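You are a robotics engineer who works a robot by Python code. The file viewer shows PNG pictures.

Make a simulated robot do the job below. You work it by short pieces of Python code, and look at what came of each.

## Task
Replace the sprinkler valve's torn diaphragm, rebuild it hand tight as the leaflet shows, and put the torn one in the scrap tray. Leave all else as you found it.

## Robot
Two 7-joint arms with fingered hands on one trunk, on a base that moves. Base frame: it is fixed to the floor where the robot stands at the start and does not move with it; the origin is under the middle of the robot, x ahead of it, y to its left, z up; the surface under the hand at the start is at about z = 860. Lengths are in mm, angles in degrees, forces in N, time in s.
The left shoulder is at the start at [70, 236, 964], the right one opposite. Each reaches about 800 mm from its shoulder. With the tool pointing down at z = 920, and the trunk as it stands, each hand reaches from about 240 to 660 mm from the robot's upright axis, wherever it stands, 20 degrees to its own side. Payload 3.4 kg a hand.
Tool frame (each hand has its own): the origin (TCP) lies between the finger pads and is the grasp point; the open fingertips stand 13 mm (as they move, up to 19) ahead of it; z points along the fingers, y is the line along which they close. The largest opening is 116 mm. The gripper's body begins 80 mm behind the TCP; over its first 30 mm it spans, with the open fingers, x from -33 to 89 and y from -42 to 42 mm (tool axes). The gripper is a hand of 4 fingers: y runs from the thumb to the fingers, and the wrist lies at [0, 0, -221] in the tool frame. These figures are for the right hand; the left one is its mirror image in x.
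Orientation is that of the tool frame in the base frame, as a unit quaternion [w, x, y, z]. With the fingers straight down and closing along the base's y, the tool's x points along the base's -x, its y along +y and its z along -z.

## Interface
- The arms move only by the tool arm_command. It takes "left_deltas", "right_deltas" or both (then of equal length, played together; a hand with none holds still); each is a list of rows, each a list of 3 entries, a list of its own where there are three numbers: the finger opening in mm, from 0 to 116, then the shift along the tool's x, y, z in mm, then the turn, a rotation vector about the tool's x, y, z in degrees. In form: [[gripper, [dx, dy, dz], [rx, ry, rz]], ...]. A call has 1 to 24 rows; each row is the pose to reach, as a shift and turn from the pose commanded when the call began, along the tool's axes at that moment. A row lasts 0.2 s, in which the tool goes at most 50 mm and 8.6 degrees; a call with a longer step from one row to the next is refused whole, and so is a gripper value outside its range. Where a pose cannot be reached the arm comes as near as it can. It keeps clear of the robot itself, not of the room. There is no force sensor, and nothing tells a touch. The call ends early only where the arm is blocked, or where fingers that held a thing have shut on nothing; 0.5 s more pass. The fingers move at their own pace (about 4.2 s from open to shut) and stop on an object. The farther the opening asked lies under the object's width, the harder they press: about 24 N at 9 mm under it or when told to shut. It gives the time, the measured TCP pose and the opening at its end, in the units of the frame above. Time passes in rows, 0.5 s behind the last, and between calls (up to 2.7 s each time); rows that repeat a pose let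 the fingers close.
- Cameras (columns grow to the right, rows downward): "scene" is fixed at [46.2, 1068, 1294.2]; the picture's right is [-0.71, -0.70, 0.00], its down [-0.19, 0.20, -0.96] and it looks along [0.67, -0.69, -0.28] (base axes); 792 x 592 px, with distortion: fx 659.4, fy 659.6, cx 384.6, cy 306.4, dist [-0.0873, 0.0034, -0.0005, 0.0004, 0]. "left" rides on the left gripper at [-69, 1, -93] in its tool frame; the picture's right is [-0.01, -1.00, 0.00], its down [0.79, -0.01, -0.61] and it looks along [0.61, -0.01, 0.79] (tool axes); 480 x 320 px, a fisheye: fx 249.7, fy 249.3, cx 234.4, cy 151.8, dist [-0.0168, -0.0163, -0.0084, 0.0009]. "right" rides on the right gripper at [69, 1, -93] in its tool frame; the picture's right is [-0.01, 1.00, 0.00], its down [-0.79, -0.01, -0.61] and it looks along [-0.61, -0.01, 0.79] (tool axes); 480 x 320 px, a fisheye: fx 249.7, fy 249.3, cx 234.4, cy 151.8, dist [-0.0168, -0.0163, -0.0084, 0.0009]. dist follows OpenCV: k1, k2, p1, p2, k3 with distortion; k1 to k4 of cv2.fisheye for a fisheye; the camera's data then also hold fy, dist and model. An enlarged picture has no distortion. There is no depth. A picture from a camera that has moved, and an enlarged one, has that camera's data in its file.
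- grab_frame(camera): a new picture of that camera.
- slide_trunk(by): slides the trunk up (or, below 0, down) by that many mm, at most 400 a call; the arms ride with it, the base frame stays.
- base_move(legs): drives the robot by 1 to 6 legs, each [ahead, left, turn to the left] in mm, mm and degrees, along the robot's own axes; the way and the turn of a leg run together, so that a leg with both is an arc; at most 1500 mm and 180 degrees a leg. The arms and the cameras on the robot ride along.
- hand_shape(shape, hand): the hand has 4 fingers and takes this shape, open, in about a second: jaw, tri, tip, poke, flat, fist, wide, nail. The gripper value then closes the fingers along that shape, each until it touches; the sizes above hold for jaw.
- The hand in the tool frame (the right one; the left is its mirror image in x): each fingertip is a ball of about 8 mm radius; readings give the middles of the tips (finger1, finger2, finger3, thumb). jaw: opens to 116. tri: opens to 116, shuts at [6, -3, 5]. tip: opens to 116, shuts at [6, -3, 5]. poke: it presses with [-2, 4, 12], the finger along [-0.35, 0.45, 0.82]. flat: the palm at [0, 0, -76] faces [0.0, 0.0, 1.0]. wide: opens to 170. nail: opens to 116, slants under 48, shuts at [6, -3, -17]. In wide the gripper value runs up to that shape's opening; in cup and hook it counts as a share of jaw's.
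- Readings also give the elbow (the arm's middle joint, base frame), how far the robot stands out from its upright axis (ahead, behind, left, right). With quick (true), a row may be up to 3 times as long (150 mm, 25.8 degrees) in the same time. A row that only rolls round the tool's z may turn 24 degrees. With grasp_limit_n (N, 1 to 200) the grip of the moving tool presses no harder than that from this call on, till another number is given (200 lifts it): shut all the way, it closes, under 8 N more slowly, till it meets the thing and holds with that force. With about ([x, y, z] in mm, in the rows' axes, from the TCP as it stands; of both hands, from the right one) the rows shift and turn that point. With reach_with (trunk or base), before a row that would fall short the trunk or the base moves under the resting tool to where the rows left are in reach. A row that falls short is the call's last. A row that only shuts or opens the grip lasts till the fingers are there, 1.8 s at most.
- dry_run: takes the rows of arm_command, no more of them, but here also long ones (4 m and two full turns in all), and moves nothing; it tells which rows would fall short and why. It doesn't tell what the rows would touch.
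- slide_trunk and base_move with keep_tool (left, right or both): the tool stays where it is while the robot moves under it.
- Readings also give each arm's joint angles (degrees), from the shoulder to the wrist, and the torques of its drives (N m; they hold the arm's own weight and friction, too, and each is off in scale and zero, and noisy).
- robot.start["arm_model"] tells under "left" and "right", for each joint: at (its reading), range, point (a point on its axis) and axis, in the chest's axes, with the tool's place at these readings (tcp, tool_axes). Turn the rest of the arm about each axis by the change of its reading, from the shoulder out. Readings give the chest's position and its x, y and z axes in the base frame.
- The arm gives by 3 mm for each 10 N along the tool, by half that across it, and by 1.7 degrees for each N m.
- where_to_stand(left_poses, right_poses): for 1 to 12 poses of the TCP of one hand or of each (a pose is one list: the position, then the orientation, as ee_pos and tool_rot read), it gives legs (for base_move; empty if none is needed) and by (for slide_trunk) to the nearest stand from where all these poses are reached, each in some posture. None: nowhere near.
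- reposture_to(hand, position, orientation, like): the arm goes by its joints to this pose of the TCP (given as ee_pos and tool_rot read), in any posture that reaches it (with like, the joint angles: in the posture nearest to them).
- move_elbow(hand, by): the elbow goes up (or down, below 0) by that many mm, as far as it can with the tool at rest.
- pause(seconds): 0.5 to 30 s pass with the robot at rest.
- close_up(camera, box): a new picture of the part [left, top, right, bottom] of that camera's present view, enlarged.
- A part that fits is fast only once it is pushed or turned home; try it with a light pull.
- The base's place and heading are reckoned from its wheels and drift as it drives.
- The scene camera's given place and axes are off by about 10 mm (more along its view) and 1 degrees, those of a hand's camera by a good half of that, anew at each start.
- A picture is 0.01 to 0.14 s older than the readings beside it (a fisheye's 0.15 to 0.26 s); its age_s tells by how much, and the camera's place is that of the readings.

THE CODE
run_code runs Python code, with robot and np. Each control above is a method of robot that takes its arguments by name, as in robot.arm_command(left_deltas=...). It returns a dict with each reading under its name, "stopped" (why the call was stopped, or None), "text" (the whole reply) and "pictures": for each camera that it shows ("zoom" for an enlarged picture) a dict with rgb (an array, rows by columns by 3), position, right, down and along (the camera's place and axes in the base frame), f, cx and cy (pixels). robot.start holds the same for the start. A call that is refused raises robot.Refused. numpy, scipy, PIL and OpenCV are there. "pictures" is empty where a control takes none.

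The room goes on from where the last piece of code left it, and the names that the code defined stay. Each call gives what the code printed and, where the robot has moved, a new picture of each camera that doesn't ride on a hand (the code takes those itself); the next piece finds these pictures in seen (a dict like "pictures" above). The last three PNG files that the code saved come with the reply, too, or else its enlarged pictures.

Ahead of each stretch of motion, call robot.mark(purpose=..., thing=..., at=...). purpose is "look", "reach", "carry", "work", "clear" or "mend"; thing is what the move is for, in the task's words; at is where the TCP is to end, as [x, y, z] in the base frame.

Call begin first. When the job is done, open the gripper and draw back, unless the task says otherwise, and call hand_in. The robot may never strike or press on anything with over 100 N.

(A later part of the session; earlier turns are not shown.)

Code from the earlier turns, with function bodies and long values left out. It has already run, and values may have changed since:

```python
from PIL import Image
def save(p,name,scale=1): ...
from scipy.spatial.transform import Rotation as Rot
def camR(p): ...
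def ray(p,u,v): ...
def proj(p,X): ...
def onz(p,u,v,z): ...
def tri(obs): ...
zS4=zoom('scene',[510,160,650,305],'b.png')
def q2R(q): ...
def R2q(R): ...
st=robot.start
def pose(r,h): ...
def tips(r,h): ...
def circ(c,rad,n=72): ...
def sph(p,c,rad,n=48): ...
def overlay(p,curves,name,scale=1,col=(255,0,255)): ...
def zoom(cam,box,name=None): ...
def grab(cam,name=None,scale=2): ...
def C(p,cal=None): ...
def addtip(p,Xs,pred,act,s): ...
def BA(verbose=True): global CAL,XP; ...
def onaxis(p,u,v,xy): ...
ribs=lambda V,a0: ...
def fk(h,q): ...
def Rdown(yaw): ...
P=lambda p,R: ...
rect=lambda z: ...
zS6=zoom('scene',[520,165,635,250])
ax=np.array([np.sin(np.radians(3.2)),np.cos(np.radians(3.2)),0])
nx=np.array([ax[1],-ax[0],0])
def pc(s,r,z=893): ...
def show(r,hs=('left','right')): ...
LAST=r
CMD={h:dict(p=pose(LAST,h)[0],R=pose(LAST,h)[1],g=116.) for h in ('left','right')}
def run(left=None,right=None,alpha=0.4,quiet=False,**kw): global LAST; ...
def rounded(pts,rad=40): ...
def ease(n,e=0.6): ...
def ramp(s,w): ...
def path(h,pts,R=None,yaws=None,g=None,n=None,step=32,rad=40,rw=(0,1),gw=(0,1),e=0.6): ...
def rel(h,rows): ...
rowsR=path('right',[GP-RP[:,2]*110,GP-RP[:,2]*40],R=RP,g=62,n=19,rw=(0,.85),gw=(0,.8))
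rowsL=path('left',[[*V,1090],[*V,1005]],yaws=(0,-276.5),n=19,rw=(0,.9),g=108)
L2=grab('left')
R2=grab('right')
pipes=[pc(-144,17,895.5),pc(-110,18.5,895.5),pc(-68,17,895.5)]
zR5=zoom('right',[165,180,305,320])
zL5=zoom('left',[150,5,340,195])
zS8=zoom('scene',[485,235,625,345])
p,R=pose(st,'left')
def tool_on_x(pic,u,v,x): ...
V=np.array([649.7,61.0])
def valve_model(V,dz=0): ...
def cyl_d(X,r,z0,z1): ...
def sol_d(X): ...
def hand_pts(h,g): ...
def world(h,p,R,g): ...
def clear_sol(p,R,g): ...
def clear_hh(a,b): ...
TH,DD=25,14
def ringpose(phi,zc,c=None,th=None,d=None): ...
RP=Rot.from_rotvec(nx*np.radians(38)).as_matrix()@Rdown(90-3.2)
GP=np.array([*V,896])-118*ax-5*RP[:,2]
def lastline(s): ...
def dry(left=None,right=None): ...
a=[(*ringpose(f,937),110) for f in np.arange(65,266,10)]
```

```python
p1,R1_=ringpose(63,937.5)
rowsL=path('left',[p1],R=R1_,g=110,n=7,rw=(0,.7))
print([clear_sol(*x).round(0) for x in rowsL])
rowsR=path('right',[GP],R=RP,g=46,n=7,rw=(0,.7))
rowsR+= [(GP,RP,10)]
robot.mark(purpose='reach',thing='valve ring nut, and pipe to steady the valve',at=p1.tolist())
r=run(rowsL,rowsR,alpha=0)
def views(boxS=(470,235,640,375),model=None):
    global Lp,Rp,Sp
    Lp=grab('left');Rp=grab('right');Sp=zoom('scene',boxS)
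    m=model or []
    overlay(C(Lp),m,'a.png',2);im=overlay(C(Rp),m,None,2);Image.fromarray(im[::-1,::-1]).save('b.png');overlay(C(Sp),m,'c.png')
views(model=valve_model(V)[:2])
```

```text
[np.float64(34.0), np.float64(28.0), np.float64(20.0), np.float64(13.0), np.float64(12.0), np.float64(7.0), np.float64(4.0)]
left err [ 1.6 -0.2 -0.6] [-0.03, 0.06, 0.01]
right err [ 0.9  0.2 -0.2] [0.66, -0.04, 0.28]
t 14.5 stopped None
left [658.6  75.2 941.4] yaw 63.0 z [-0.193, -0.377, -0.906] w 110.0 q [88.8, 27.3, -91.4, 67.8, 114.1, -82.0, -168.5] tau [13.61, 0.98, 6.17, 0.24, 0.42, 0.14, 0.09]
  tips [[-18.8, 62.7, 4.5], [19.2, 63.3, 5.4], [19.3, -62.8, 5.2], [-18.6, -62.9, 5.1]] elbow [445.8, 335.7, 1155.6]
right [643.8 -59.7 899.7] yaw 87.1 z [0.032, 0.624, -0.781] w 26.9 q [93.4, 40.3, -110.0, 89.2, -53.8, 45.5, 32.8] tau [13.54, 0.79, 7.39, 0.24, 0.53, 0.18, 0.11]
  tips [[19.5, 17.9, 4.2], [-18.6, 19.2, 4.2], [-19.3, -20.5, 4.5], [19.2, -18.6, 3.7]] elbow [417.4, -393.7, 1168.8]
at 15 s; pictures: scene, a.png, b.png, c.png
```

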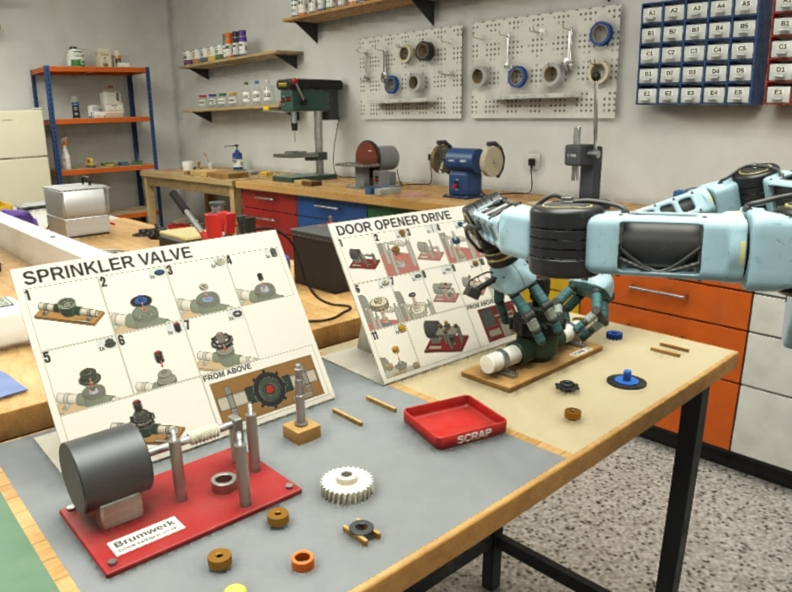

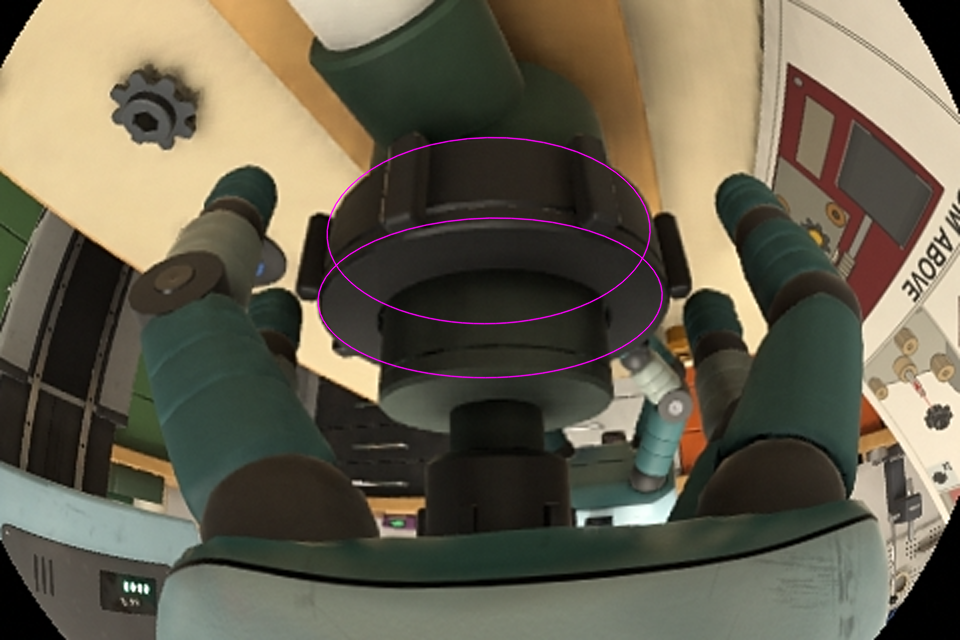

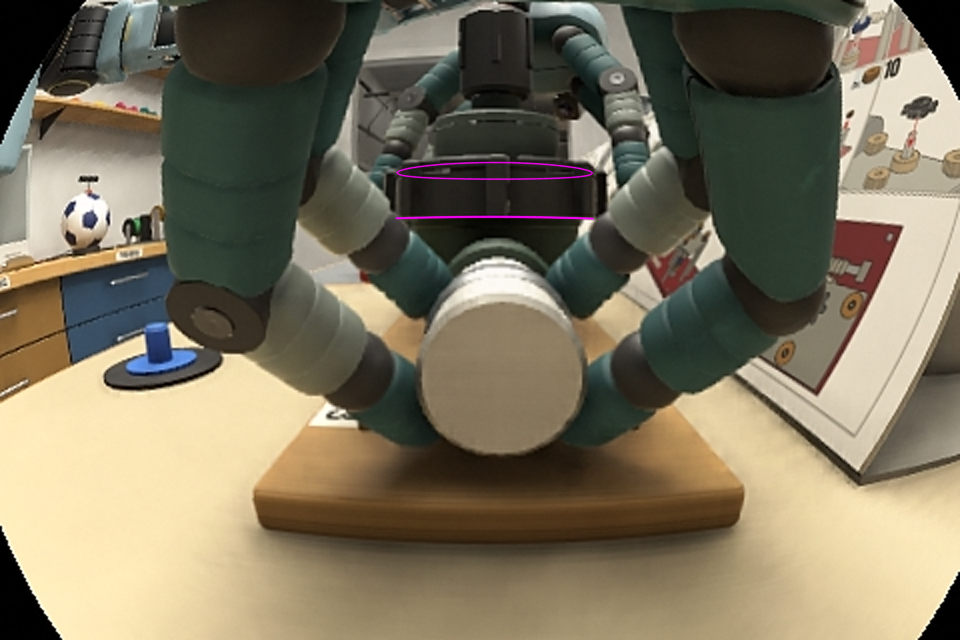

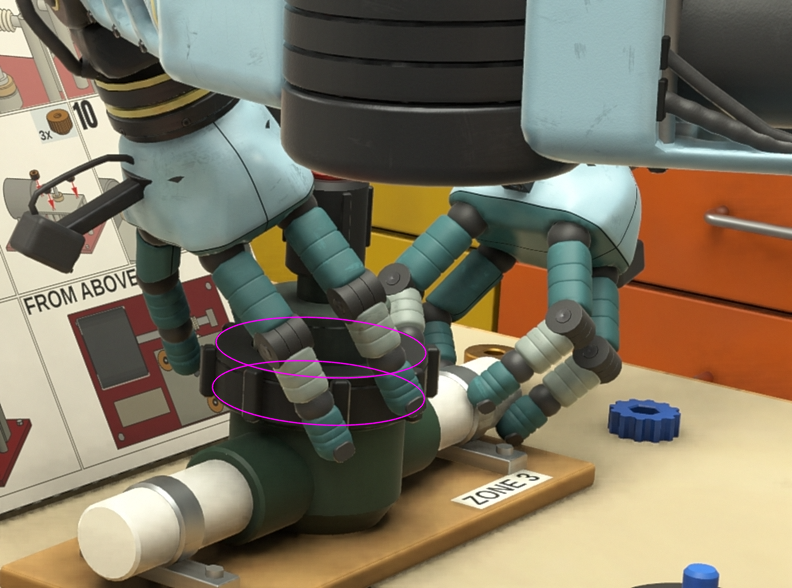

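```python
zRing0=zoom('right',[160,180,300,320])
robot.mark(purpose='reach',thing='valve ring nut',at=p1.tolist())
def grip(h,g,n=1,**kw):
    c=CMD[h];return run(**{h:[(c['p'],c['R'],g)]*n},alpha=0,**kw)
r=grip('left',58)
def polar(r,c=None):
    c=V if c is None else c
    T=tips(r,'left');d=T[:,:2]-c;print('tips r/az/z',np.c_[np.hypot(*d.T),np.degrees(np.arctan2(d[:,1],d[:,0]))%360,T[:,2]].round(1).tolist())
polar(r)
def flip(p,name,m=[],s=2): Image.fromarray(overlay(C(p),m,None,s)[::-1,::-1]).save(name)
views();flip(zoom('right',[160,180,300,320]),'b.png')
```

```text
left err [ 1.5  0.1 -0.9] [0.05, -0.06, -0.04]
t 16.5 stopped None
left [658.5  75.5 941.1] yaw 63.0 z [-0.191, -0.376, -0.907] w 69.0 q [88.8, 27.3, -91.5, 68.1, 113.9, -82.0, -168.2] tau [14.3, -0.95, 7.65, 1.32, 1.39, 0.44, 0.11]
  tips [[-19.3, 40.5, 4.9], [19.1, 51.3, 5.2], [19.7, -49.7, 4.5], [-19.1, -38.2, 3.3]] elbow [447.3, 335.2, 1154.7]
tips r/az/z [[50.9, 113.5, 928.5], [50.1, 155.9, 944.4], [51.0, 329.8, 945.4], [51.3, 12.7, 930.1]]
at 17 s; pictures: scene, a.png, c.png, b.png
```

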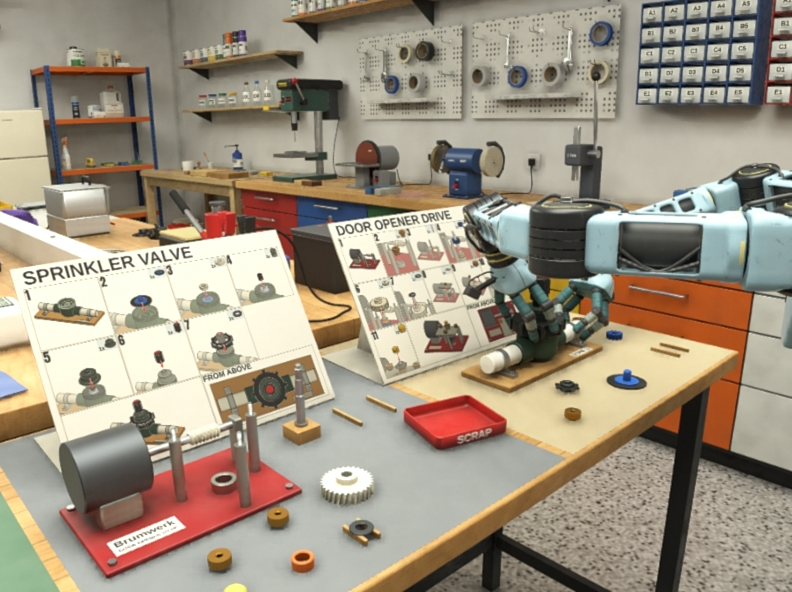

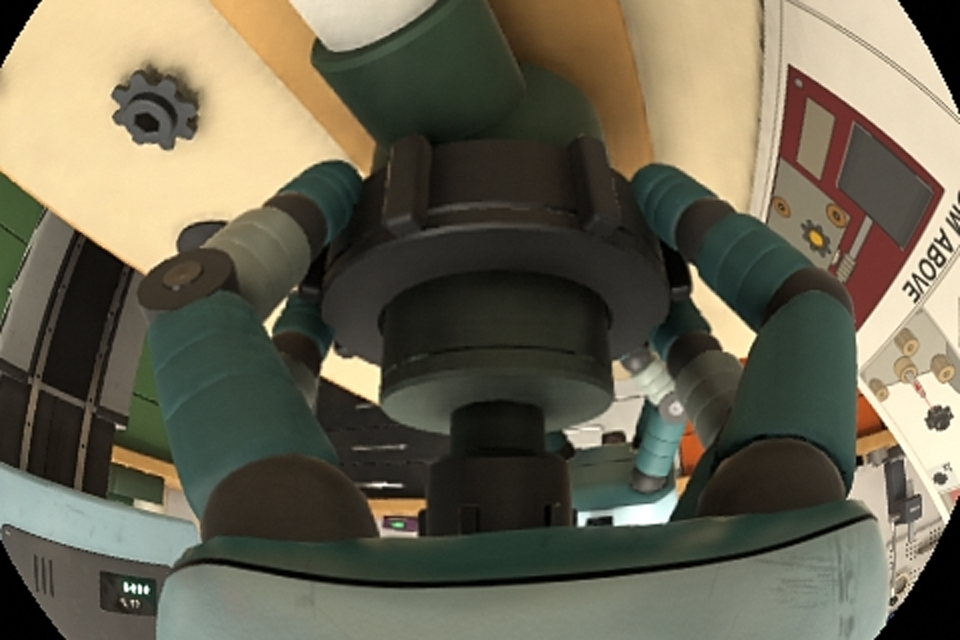

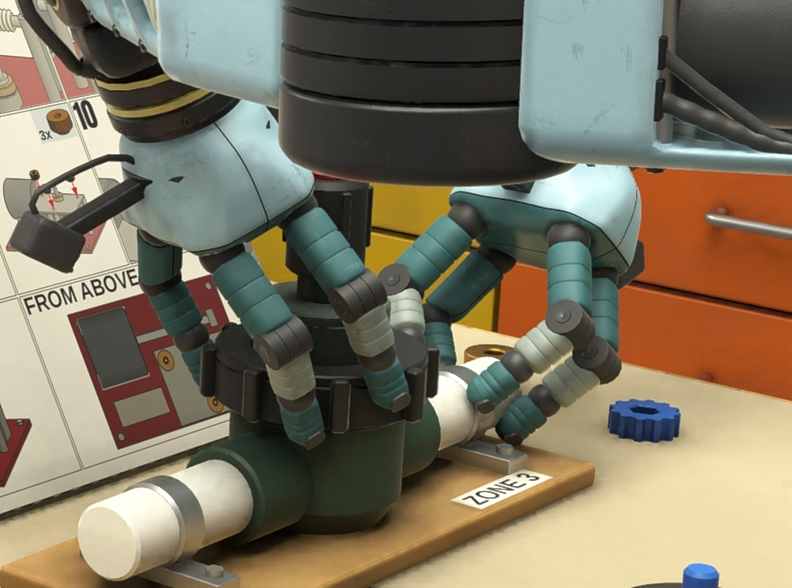

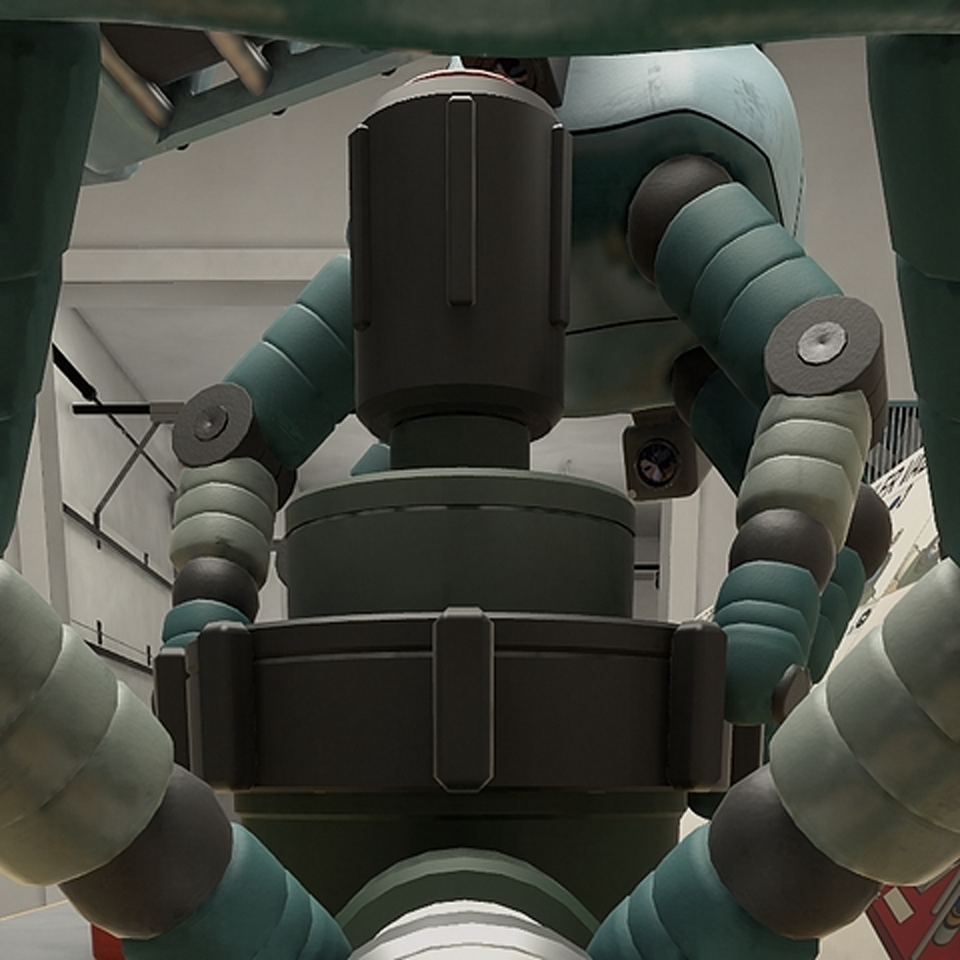

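```python
def sweep(f0,f1,z0,z1,g,step=8.3,c=None,first=None):
    n=int(np.ceil(abs(f1-f0)/step));return [(*ringpose(f0+(f1-f0)*t,z0+(z1-z0)*t,c),g) for t in np.arange(1,n+1)/n]
robot.mark(purpose='work',thing='unscrew the valve ring nut',at=ringpose(103,938)[0].tolist())
r=run(sweep(63,103,937.5,938,58,step=5),alpha=0);polar(r);show(r,['right'])
views();flip(zoom('right',[160,180,300,320]),'b.png')
```

```text
left err [ 0.   1.1 -2.1] [0.16, 0.07, -0.03]
t 18.6 stopped None
left [646.1  77.8 940.4] yaw 103.0 z [0.094, -0.409, -0.908] w 69.0 q [92.0, 41.0, -95.9, 94.3, 101.9, -62.6, -116.8] tau [13.42, -0.5, 8.81, 1.69, 1.12, 0.59, 0.03]
  tips [[-19.3, 40.5, 4.9], [19.1, 51.3, 5.2], [18.7, -50.0, 4.9], [-19.1, -38.2, 3.3]] elbow [415.3, 394.7, 1170.6]
tips r/az/z [[51.8, 153.9, 927.9], [51.1, 195.6, 943.7], [50.3, 10.9, 943.8], [50.8, 53.7, 929.4]]
t 18.6 stopped None
right [643.8 -59.6 899.6] yaw 86.9 z [0.032, 0.625, -0.78] w 26.9 q [92.8, 40.6, -109.4, 89.3, -54.2, 45.5, 32.9] tau [14.8, 0.58, 7.7, -0.29, 0.27, -0.2, 0.12]
  tips [[19.5, 17.9, 4.2], [-18.5, 19.3, 2.7], [-18.5, -19.2, 4.1], [19.2, -18.6, 3.7]] elbow [413.5, -395.7, 1163.6]
at 19 s; pictures: scene, a.png, c.png, b.png
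```

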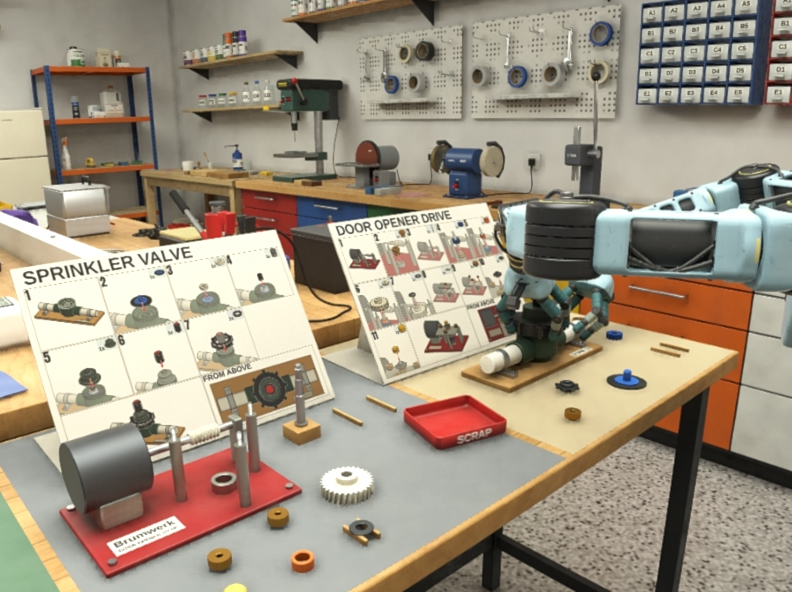

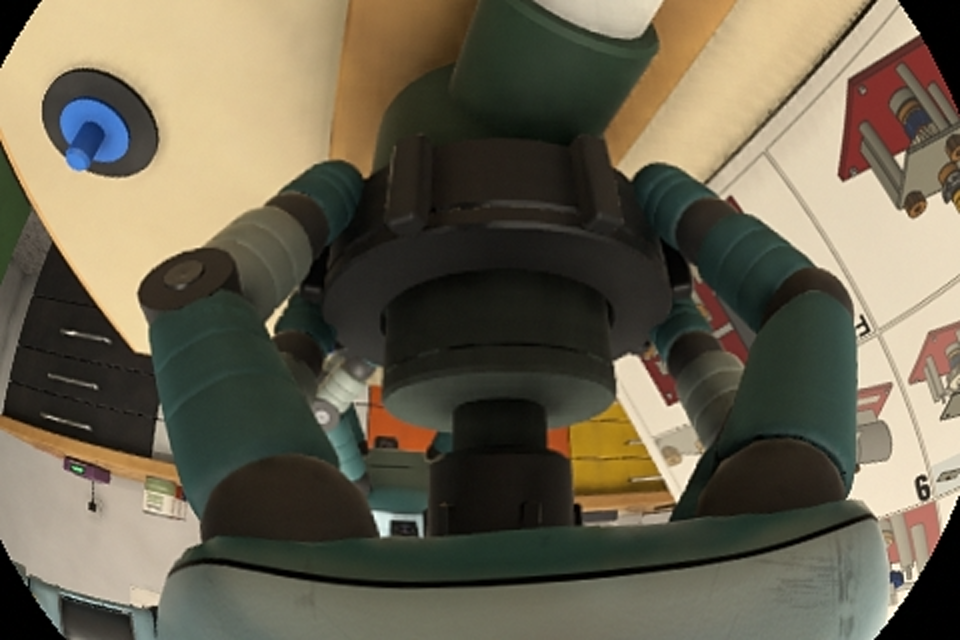

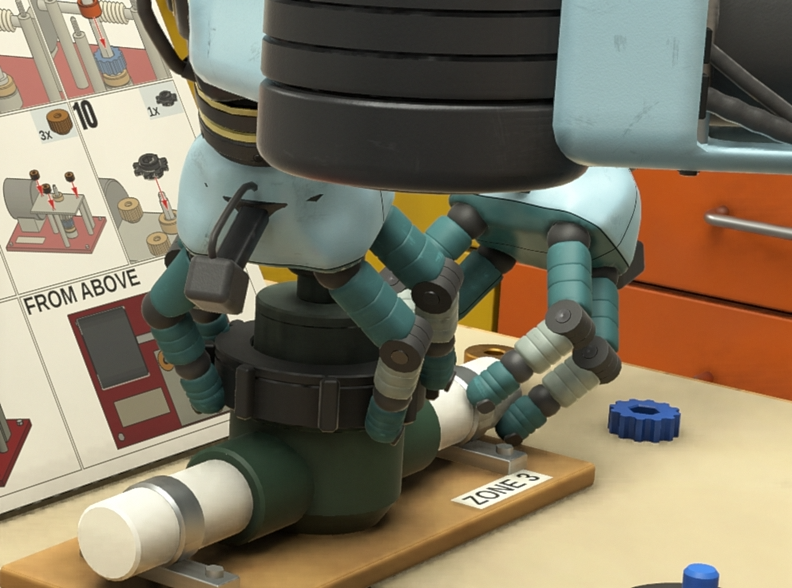

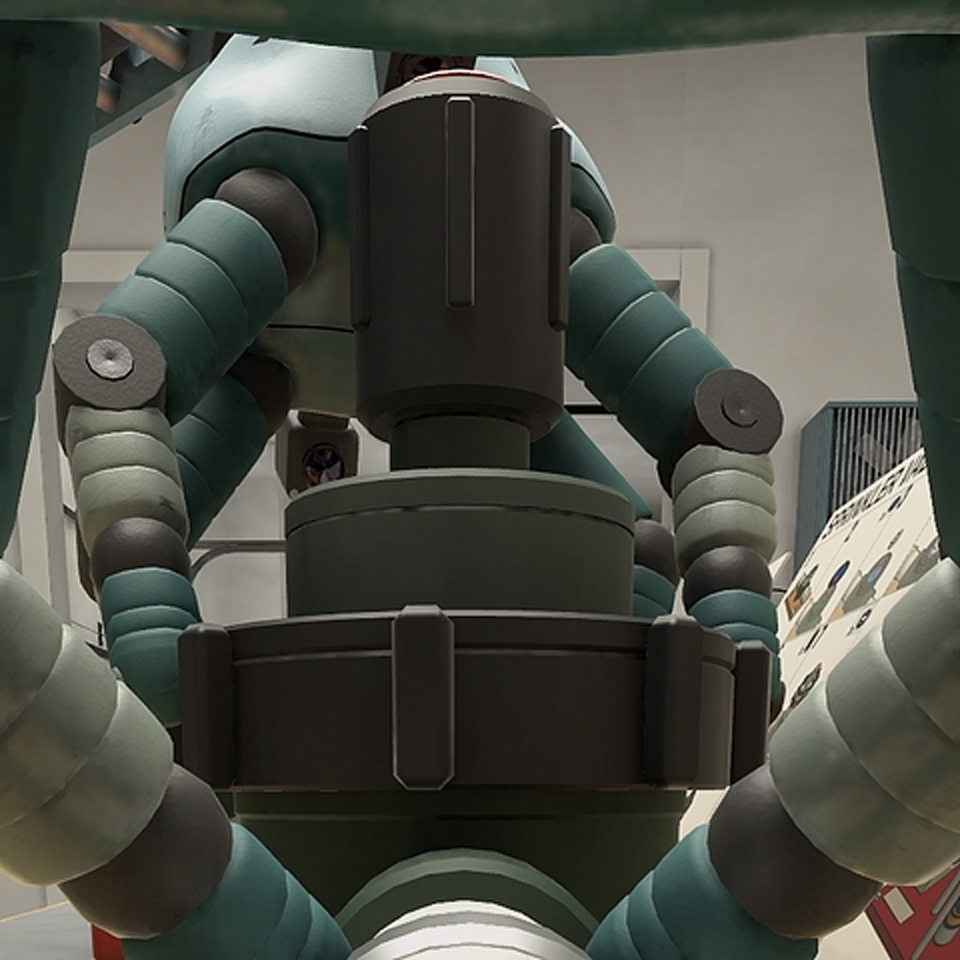

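```python
robot.mark(purpose='work',thing='unscrew the valve ring nut',at=ringpose(242,939)[0].tolist())
r=run(sweep(103,242,938,939,58),alpha=0);polar(r)
views();zRing1=zoom('right',[160,180,300,320]);flip(zRing1,'b.png')
```

```text
left err [ 1.2 -0.6 -1.6] [-0.26, 0.05, 0.09]
t 22.6 stopped None
left [643.3  46.2 941.9] yaw -117.9 z [0.197, 0.369, -0.908] w 69.0 q [96.9, 6.4, -101.7, 77.6, 80.6, -97.6, 42.5] tau [13.32, -0.75, 7.15, -0.65, -0.28, 0.12, 0.1]
  tips [[-19.2, 39.1, 5.1], [18.2, 50.7, 5.7], [18.7, -50.0, 4.9], [-18.9, -39.1, 3.7]] elbow [465.1, 235.6, 1187.6]
tips r/az/z [[51.1, 294.3, 929.3], [52.0, 335.2, 944.4], [48.8, 148.6, 945.2], [49.3, 192.1, 930.6]]
at 23 s; pictures: scene, a.png, c.png, b.png
```

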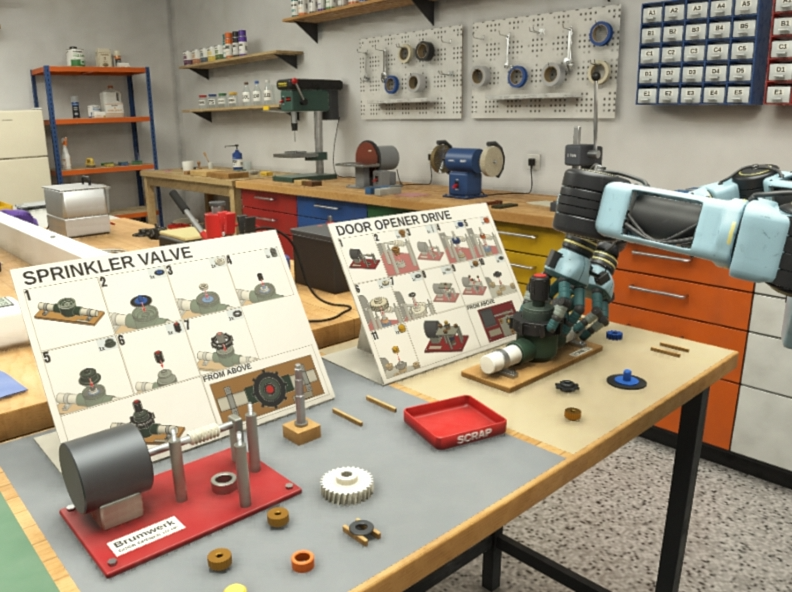

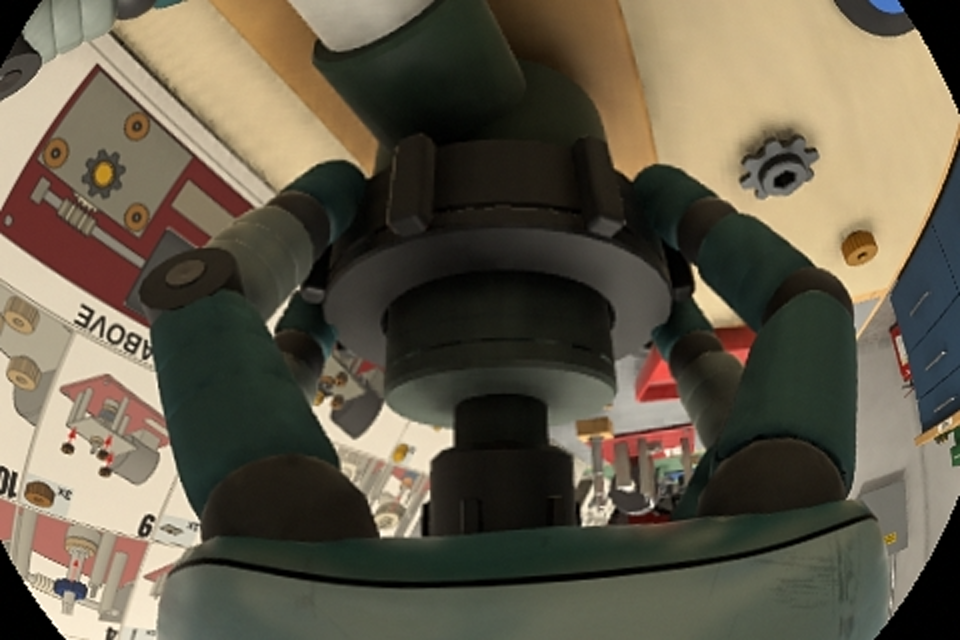

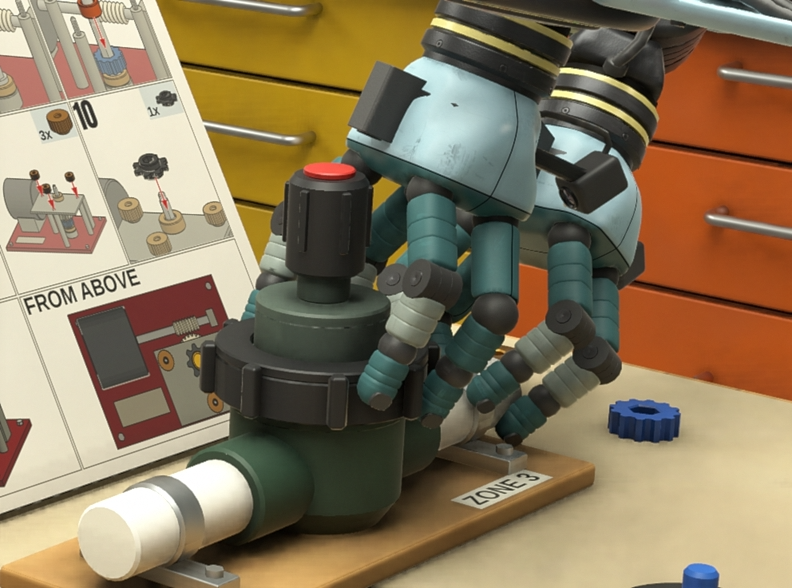

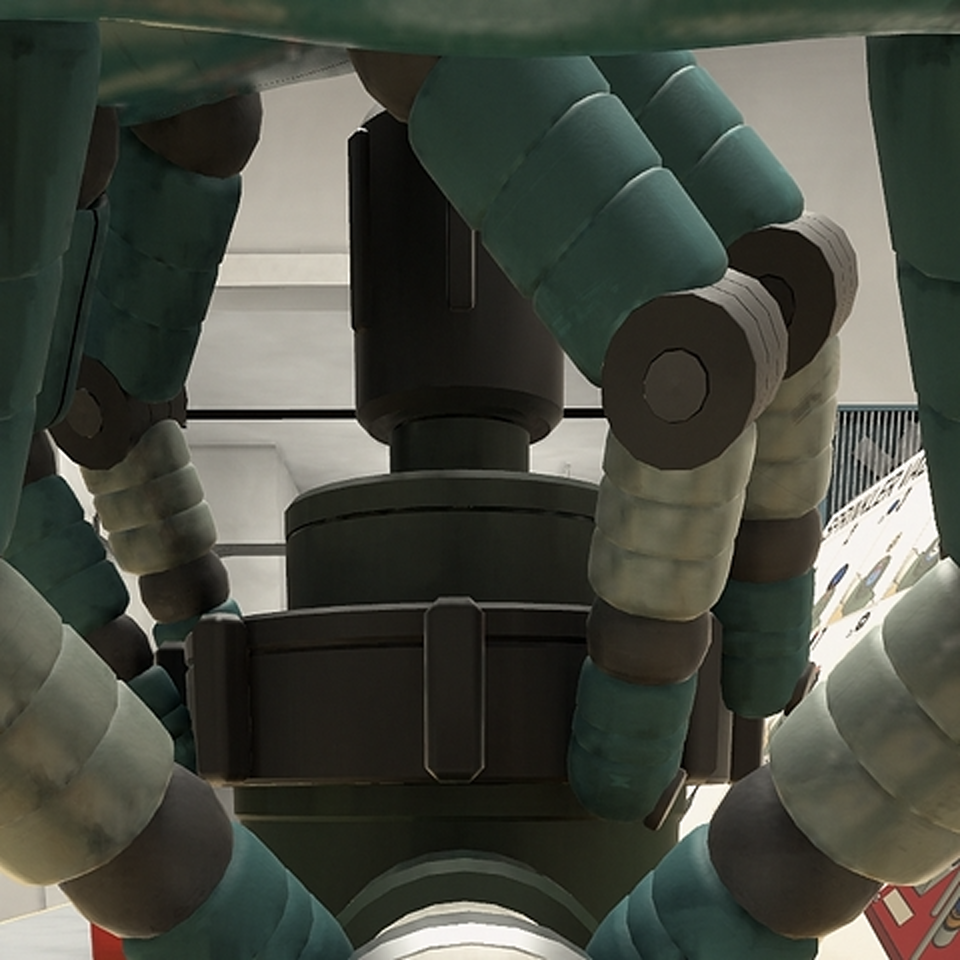

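```python
def regrip(f0,f1,z0,z1,lift=7):
    c=CMD['left'];n=int(np.ceil(abs(f1-f0)/8.55));rows=[(c['p'],c['R'],112)]
    for t in np.arange(1,n+1)/n: rows.append((*ringpose(f0+(f1-f0)*t,z0+(z1-z0)*t+lift*min(1,5*t,5*(1-t))),112))
    rows.append((*rows[-1][:2],58))
    return run(rows,alpha=0,quiet=True)
robot.mark(purpose='reach',thing='valve ring nut',at=ringpose(62,939.5)[0].tolist())
r=regrip(242,62,939,939.5);polar(r);print(r['left_gripper_width'])
if not r['stopped'] and 62<r['left_gripper_width']<78:
    robot.mark(purpose='work',thing='unscrew the valve ring nut',at=ringpose(242,943)[0].tolist())
    r=run(sweep(62,242,939.5,943,58),alpha=0);polar(r)
views();zRing2=zoom('right',[160,180,300,320]);flip(zRing2,'b.png')
```

```text
left err [ 0.5  0.1 -0.4] [0.17, -0.0, -0.17]
tips r/az/z [[50.6, 113.2, 930.6], [50.4, 154.7, 946.1], [50.5, 328.9, 946.9], [51.4, 9.6, 931.1]]
70.8
left err [ 1.4  0.3 -2. ] [-0.07, -0.26, 0.11]
t 34.9 stopped None
left [643.5  47.1 945.5] yaw -117.9 z [0.202, 0.372, -0.906] w 70.7 q [97.9, 6.4, -102.3, 78.0, 81.5, -97.3, 42.6] tau [13.96, -1.34, 7.99, -0.12, 0.23, -0.34, 0.16]
  tips [[-19.2, 39.9, 5.5], [18.2, 50.7, 5.7], [18.7, -50.0, 4.9], [-18.9, -40.2, 5.0]] elbow [466.4, 237.3, 1193.3]
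tips r/az/z [[50.9, 295.7, 932.6], [51.8, 336.2, 948.3], [49.1, 147.6, 948.8], [49.4, 189.8, 932.8]]
at 35 s; pictures: scene, a.png, c.png, b.png
```

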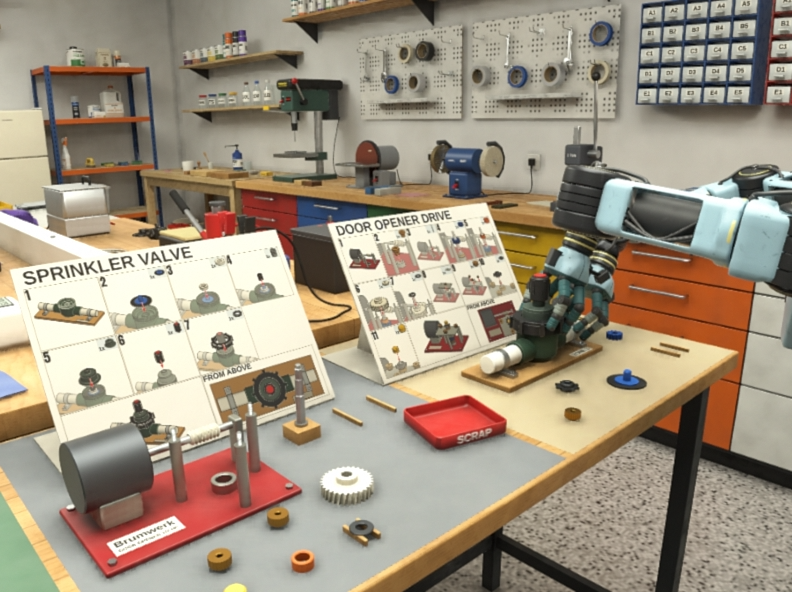

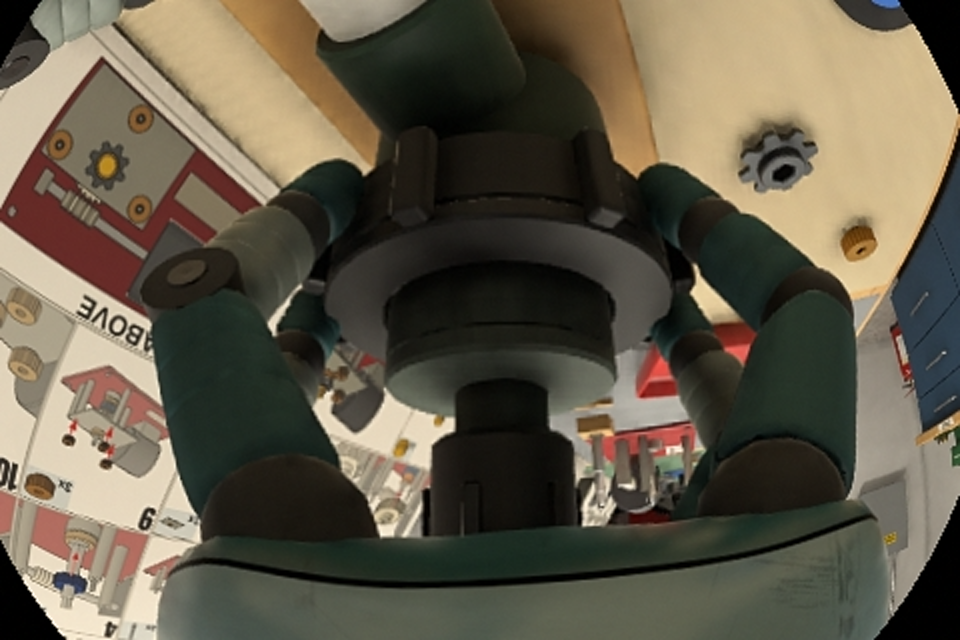

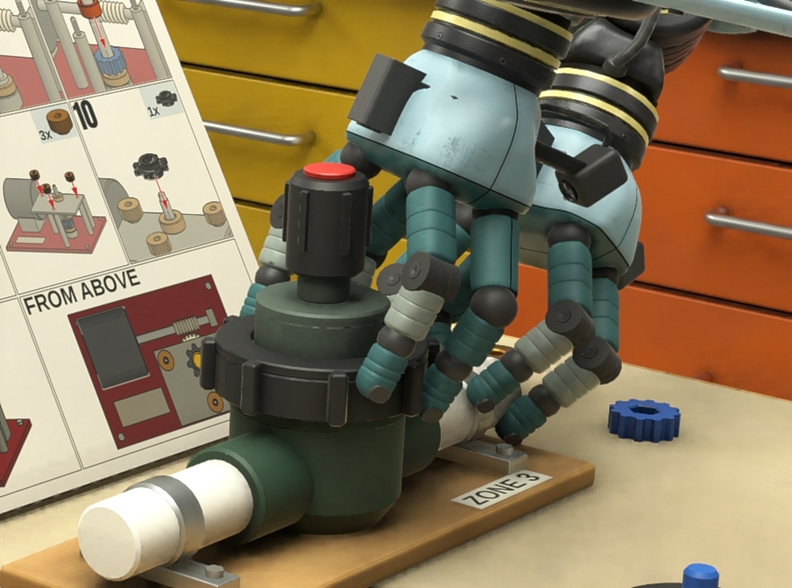

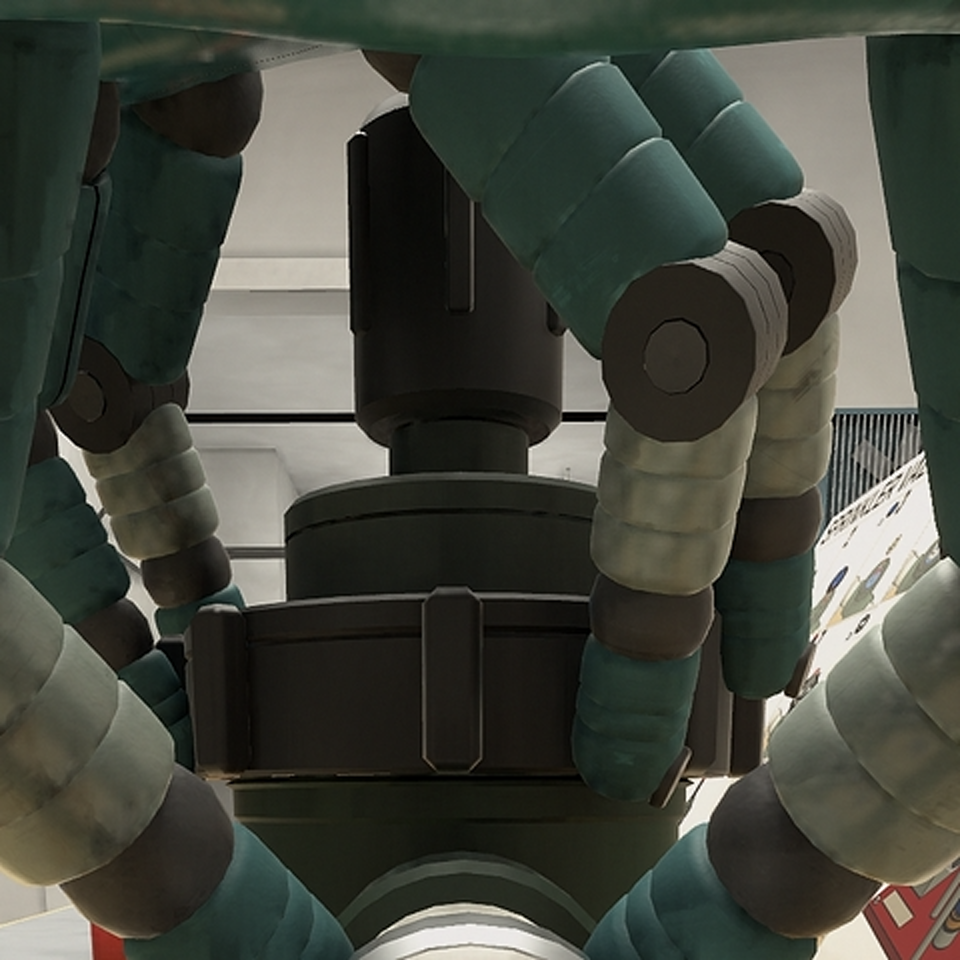

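```python
def unscrew(zprev,z0):
    robot.mark(purpose='reach',thing='valve ring nut',at=ringpose(62,z0)[0].tolist())
    r=regrip(242,62,zprev,z0,lift=5);polar(r);print(r['left_gripper_width'])
    if not r['stopped'] and 62<r['left_gripper_width']<78:
        robot.mark(purpose='work',thing='unscrew the valve ring nut',at=ringpose(242,z0+3.5)[0].tolist())
        r=run(sweep(62,242,z0,z0+3.5,58),alpha=0);polar(r)
unscrew(943,940.5)
views();zRing3=zoom('right',[160,180,300,320]);flip(zRing3,'b.png')
```

```text
left err [-0.9 -0.7  0.4] [0.31, -0.07, -0.33]
tips r/az/z [[50.6, 113.4, 933.1], [51.4, 156.0, 947.9], [51.1, 326.0, 948.3], [49.8, 8.9, 932.9]]
71.2
left err [ 1.3  0.6 -1.8] [-0.24, -0.2, 0.04]
t 47.5 stopped None
left [643.4  47.4 946.7] yaw -118.0 z [0.201, 0.37, -0.907] w 70.7 q [97.9, 6.5, -102.2, 78.0, 81.5, -97.3, 42.5] tau [14.14, -0.38, 8.04, -0.14, 0.24, -0.41, 0.14]
  tips [[-19.9, 39.2, 4.4], [18.2, 50.7, 5.7], [18.9, -50.0, 4.1], [-18.9, -40.2, 5.0]] elbow [463.6, 238.9, 1195.2]
tips r/az/z [[50.8, 294.2, 934.5], [51.6, 336.4, 949.4], [49.4, 147.5, 950.7], [49.5, 189.4, 934.0]]
at 48 s; pictures: scene, a.png, c.png, b.png
```

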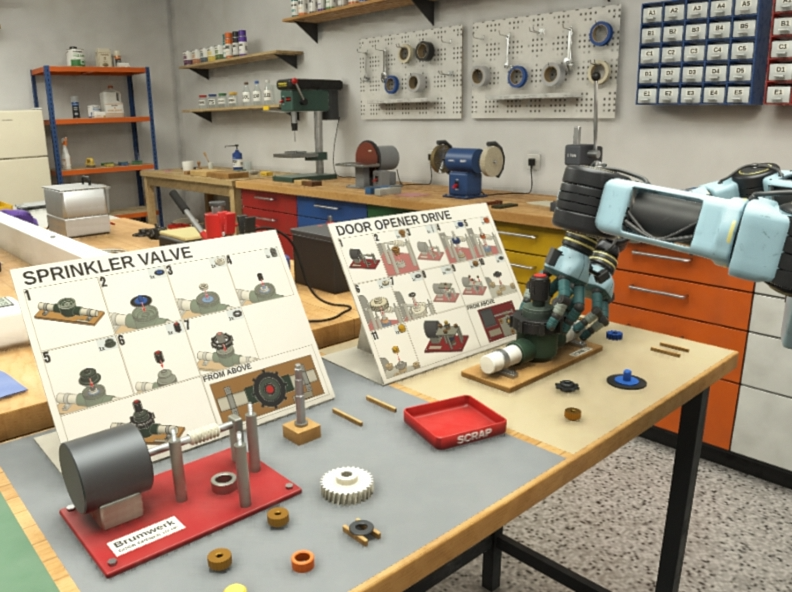

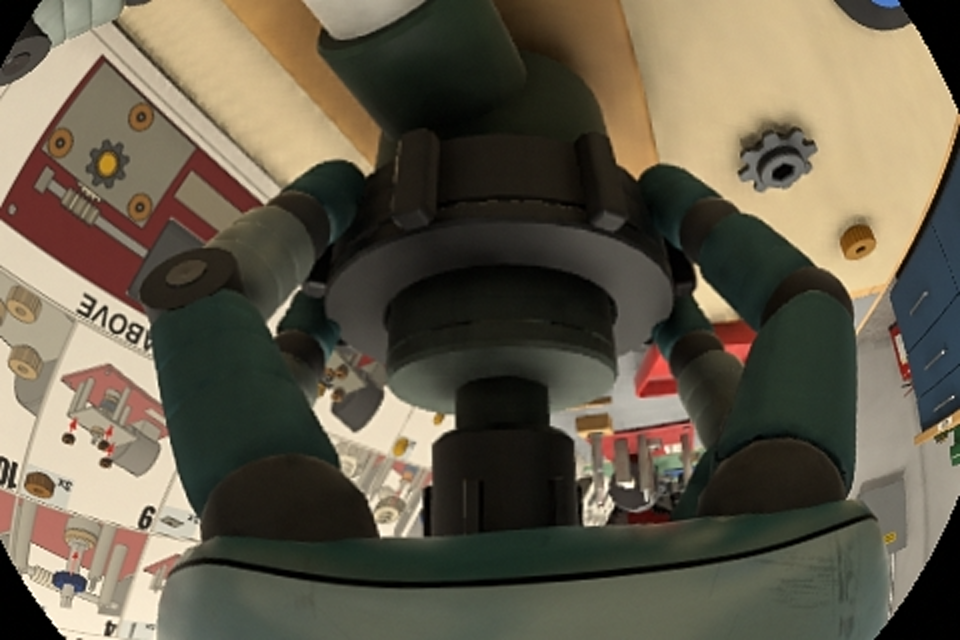

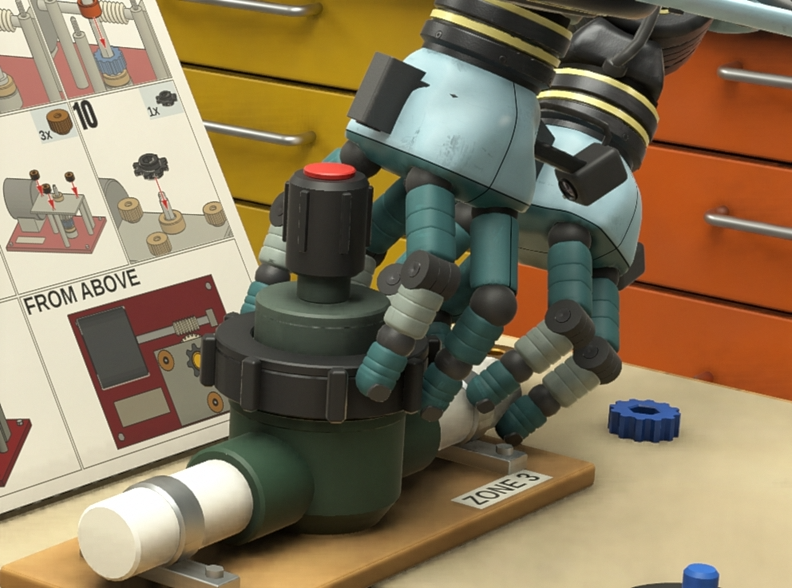

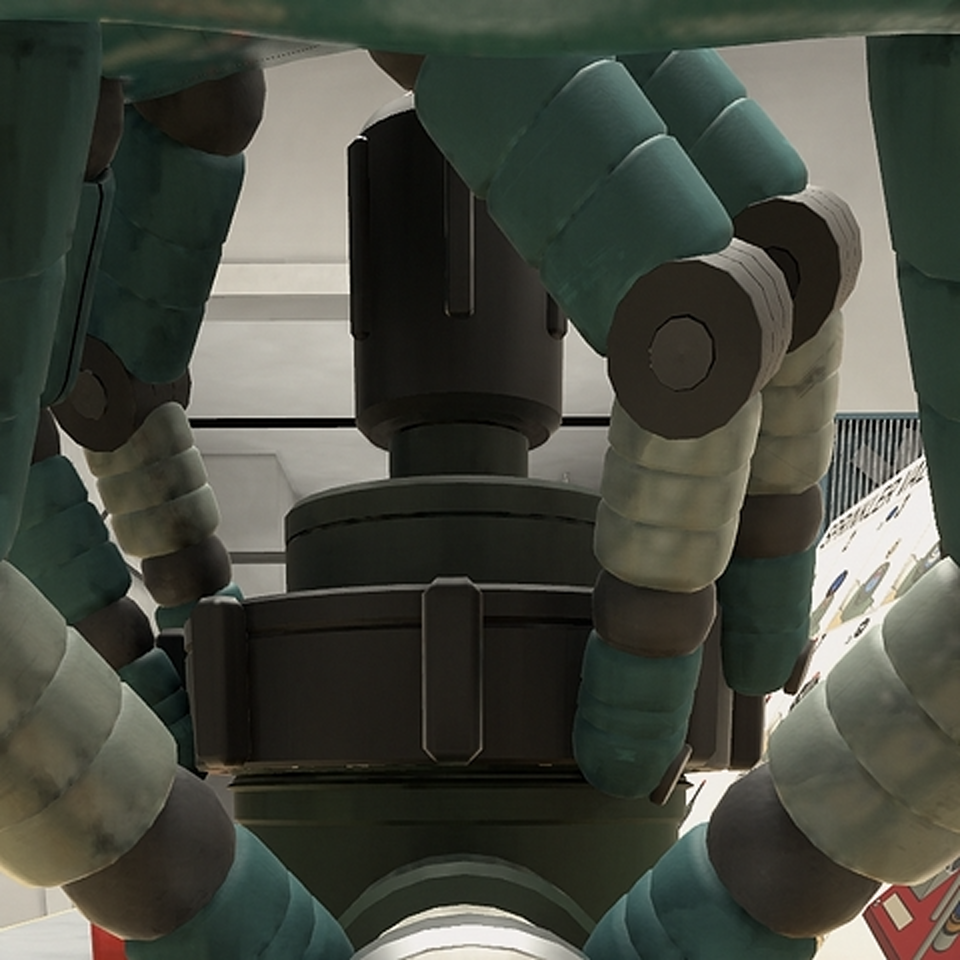

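```python
robot.mark(purpose='work',thing='light pull on the valve ring nut',at=ringpose(242,947.5)[0].tolist())
r=run([(*ringpose(242,947.5),58)],alpha=0);polar(r)
flip(zoom('right',[160,180,300,320]),'b.png')
```

```text
left err [ 1.3  0.6 -4.9] [-0.35, -0.01, 0.07]
t 48.4 stopped None
left [643.4  47.4 947.1] yaw -117.9 z [0.198, 0.368, -0.909] w 70.7 q [98.0, 6.7, -102.1, 78.3, 81.5, -97.4, 42.6] tau [17.02, 0.4, 9.22, -0.31, -0.16, -1.07, 0.13]
  tips [[-19.9, 39.2, 4.4], [18.2, 50.7, 5.7], [18.9, -50.0, 4.1], [-18.9, -40.2, 5.0]] elbow [462.8, 240.6, 1193.5]
tips r/az/z [[50.8, 294.1, 934.9], [51.6, 336.5, 949.7], [49.4, 147.5, 951.1], [49.5, 189.4, 934.5]]
at 48 s; pictures: scene, b.png
```

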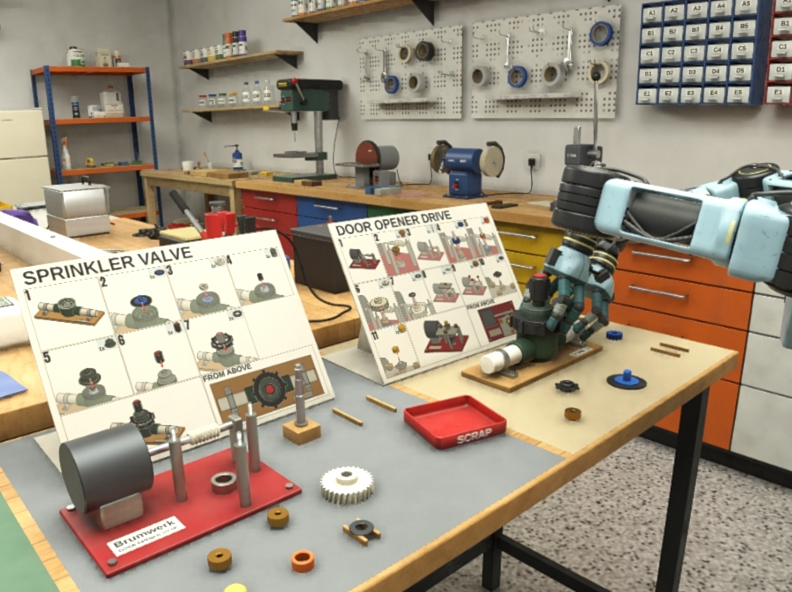

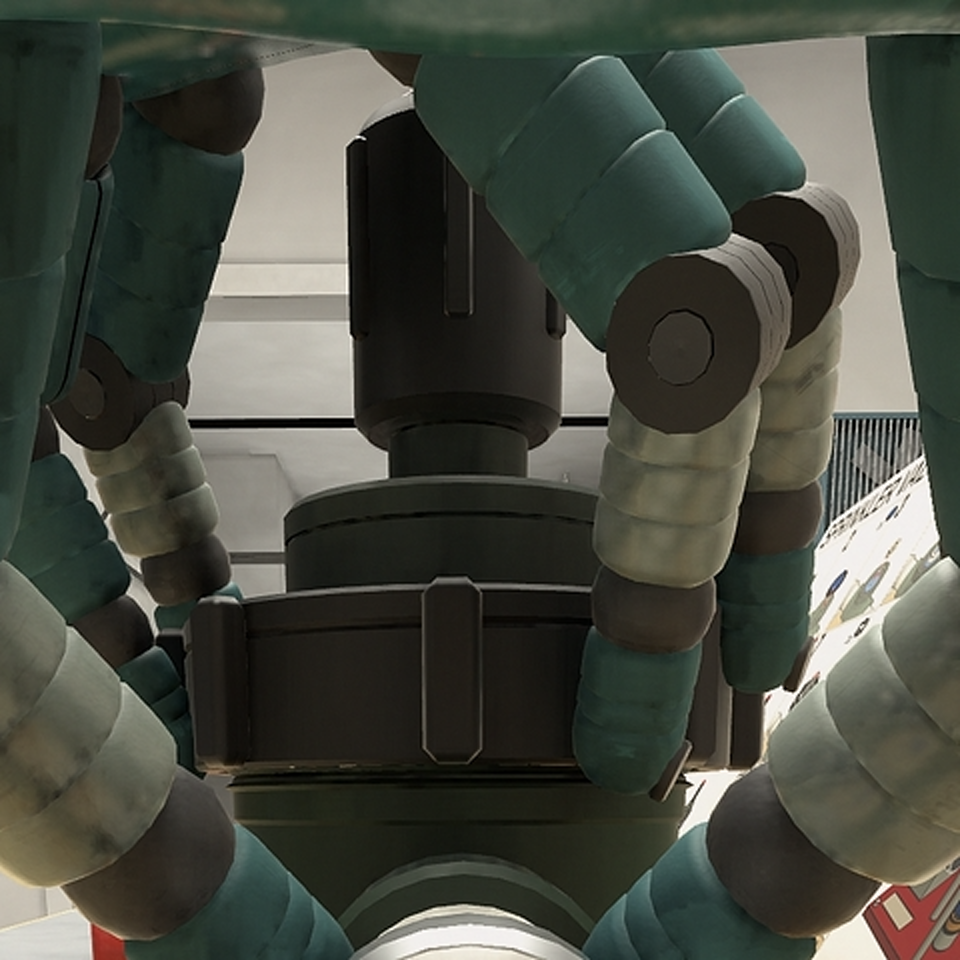

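```python
def unscrew(zprev,z0):
    robot.mark(purpose='reach',thing='valve ring nut',at=ringpose(62,z0)[0].tolist())
    r=regrip(242,62,zprev,z0,lift=3);polar(r);print(r['left_gripper_width'])
    if not r['stopped'] and 62<r['left_gripper_width']<78:
        robot.mark(purpose='work',thing='unscrew the valve ring nut',at=ringpose(242,z0+6)[0].tolist())
        rows=sweep(62,242,z0,z0+3,58)
        for i,dz in zip((-3,-2,-1),(1,2,3)): rows[i]=(rows[i][0]+[0,0,dz],*rows[i][1:])
        r=run(rows,alpha=0);polar(r)
unscrew(947.5,942)
views();zRing4=zoom('right',[160,180,300,320]);flip(zRing4,'b.png')
```

```text
left err [0.  0.6 0.5] [0.1, 0.38, -0.08]
tips r/az/z [[50.8, 113.4, 934.4], [51.0, 154.5, 949.9], [49.8, 329.4, 951.0], [51.2, 11.3, 935.0]]
70.6
left err [ 0.6  0.7 -5.2] [-0.44, 0.04, 0.33]
t 60.5 stopped None
left [642.7  47.5 947.3] yaw -117.7 z [0.196, 0.367, -0.909] w 70.6 q [98.8, 6.4, -102.9, 77.9, 82.6, -96.8, 42.5] tau [16.1, -0.12, 9.48, -0.7, -0.37, -0.18, 0.1]
  tips [[-19.0, 39.4, 5.3], [18.2, 50.7, 5.7], [18.9, -50.0, 4.1], [-19.3, -39.9, 3.9]] elbow [463.1, 241.7, 1196.3]
tips r/az/z [[49.8, 294.9, 934.7], [50.9, 336.5, 949.8], [50.1, 148.1, 951.3], [50.5, 190.4, 935.6]]
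at 61 s; pictures: scene, a.png, c.png, b.png
```

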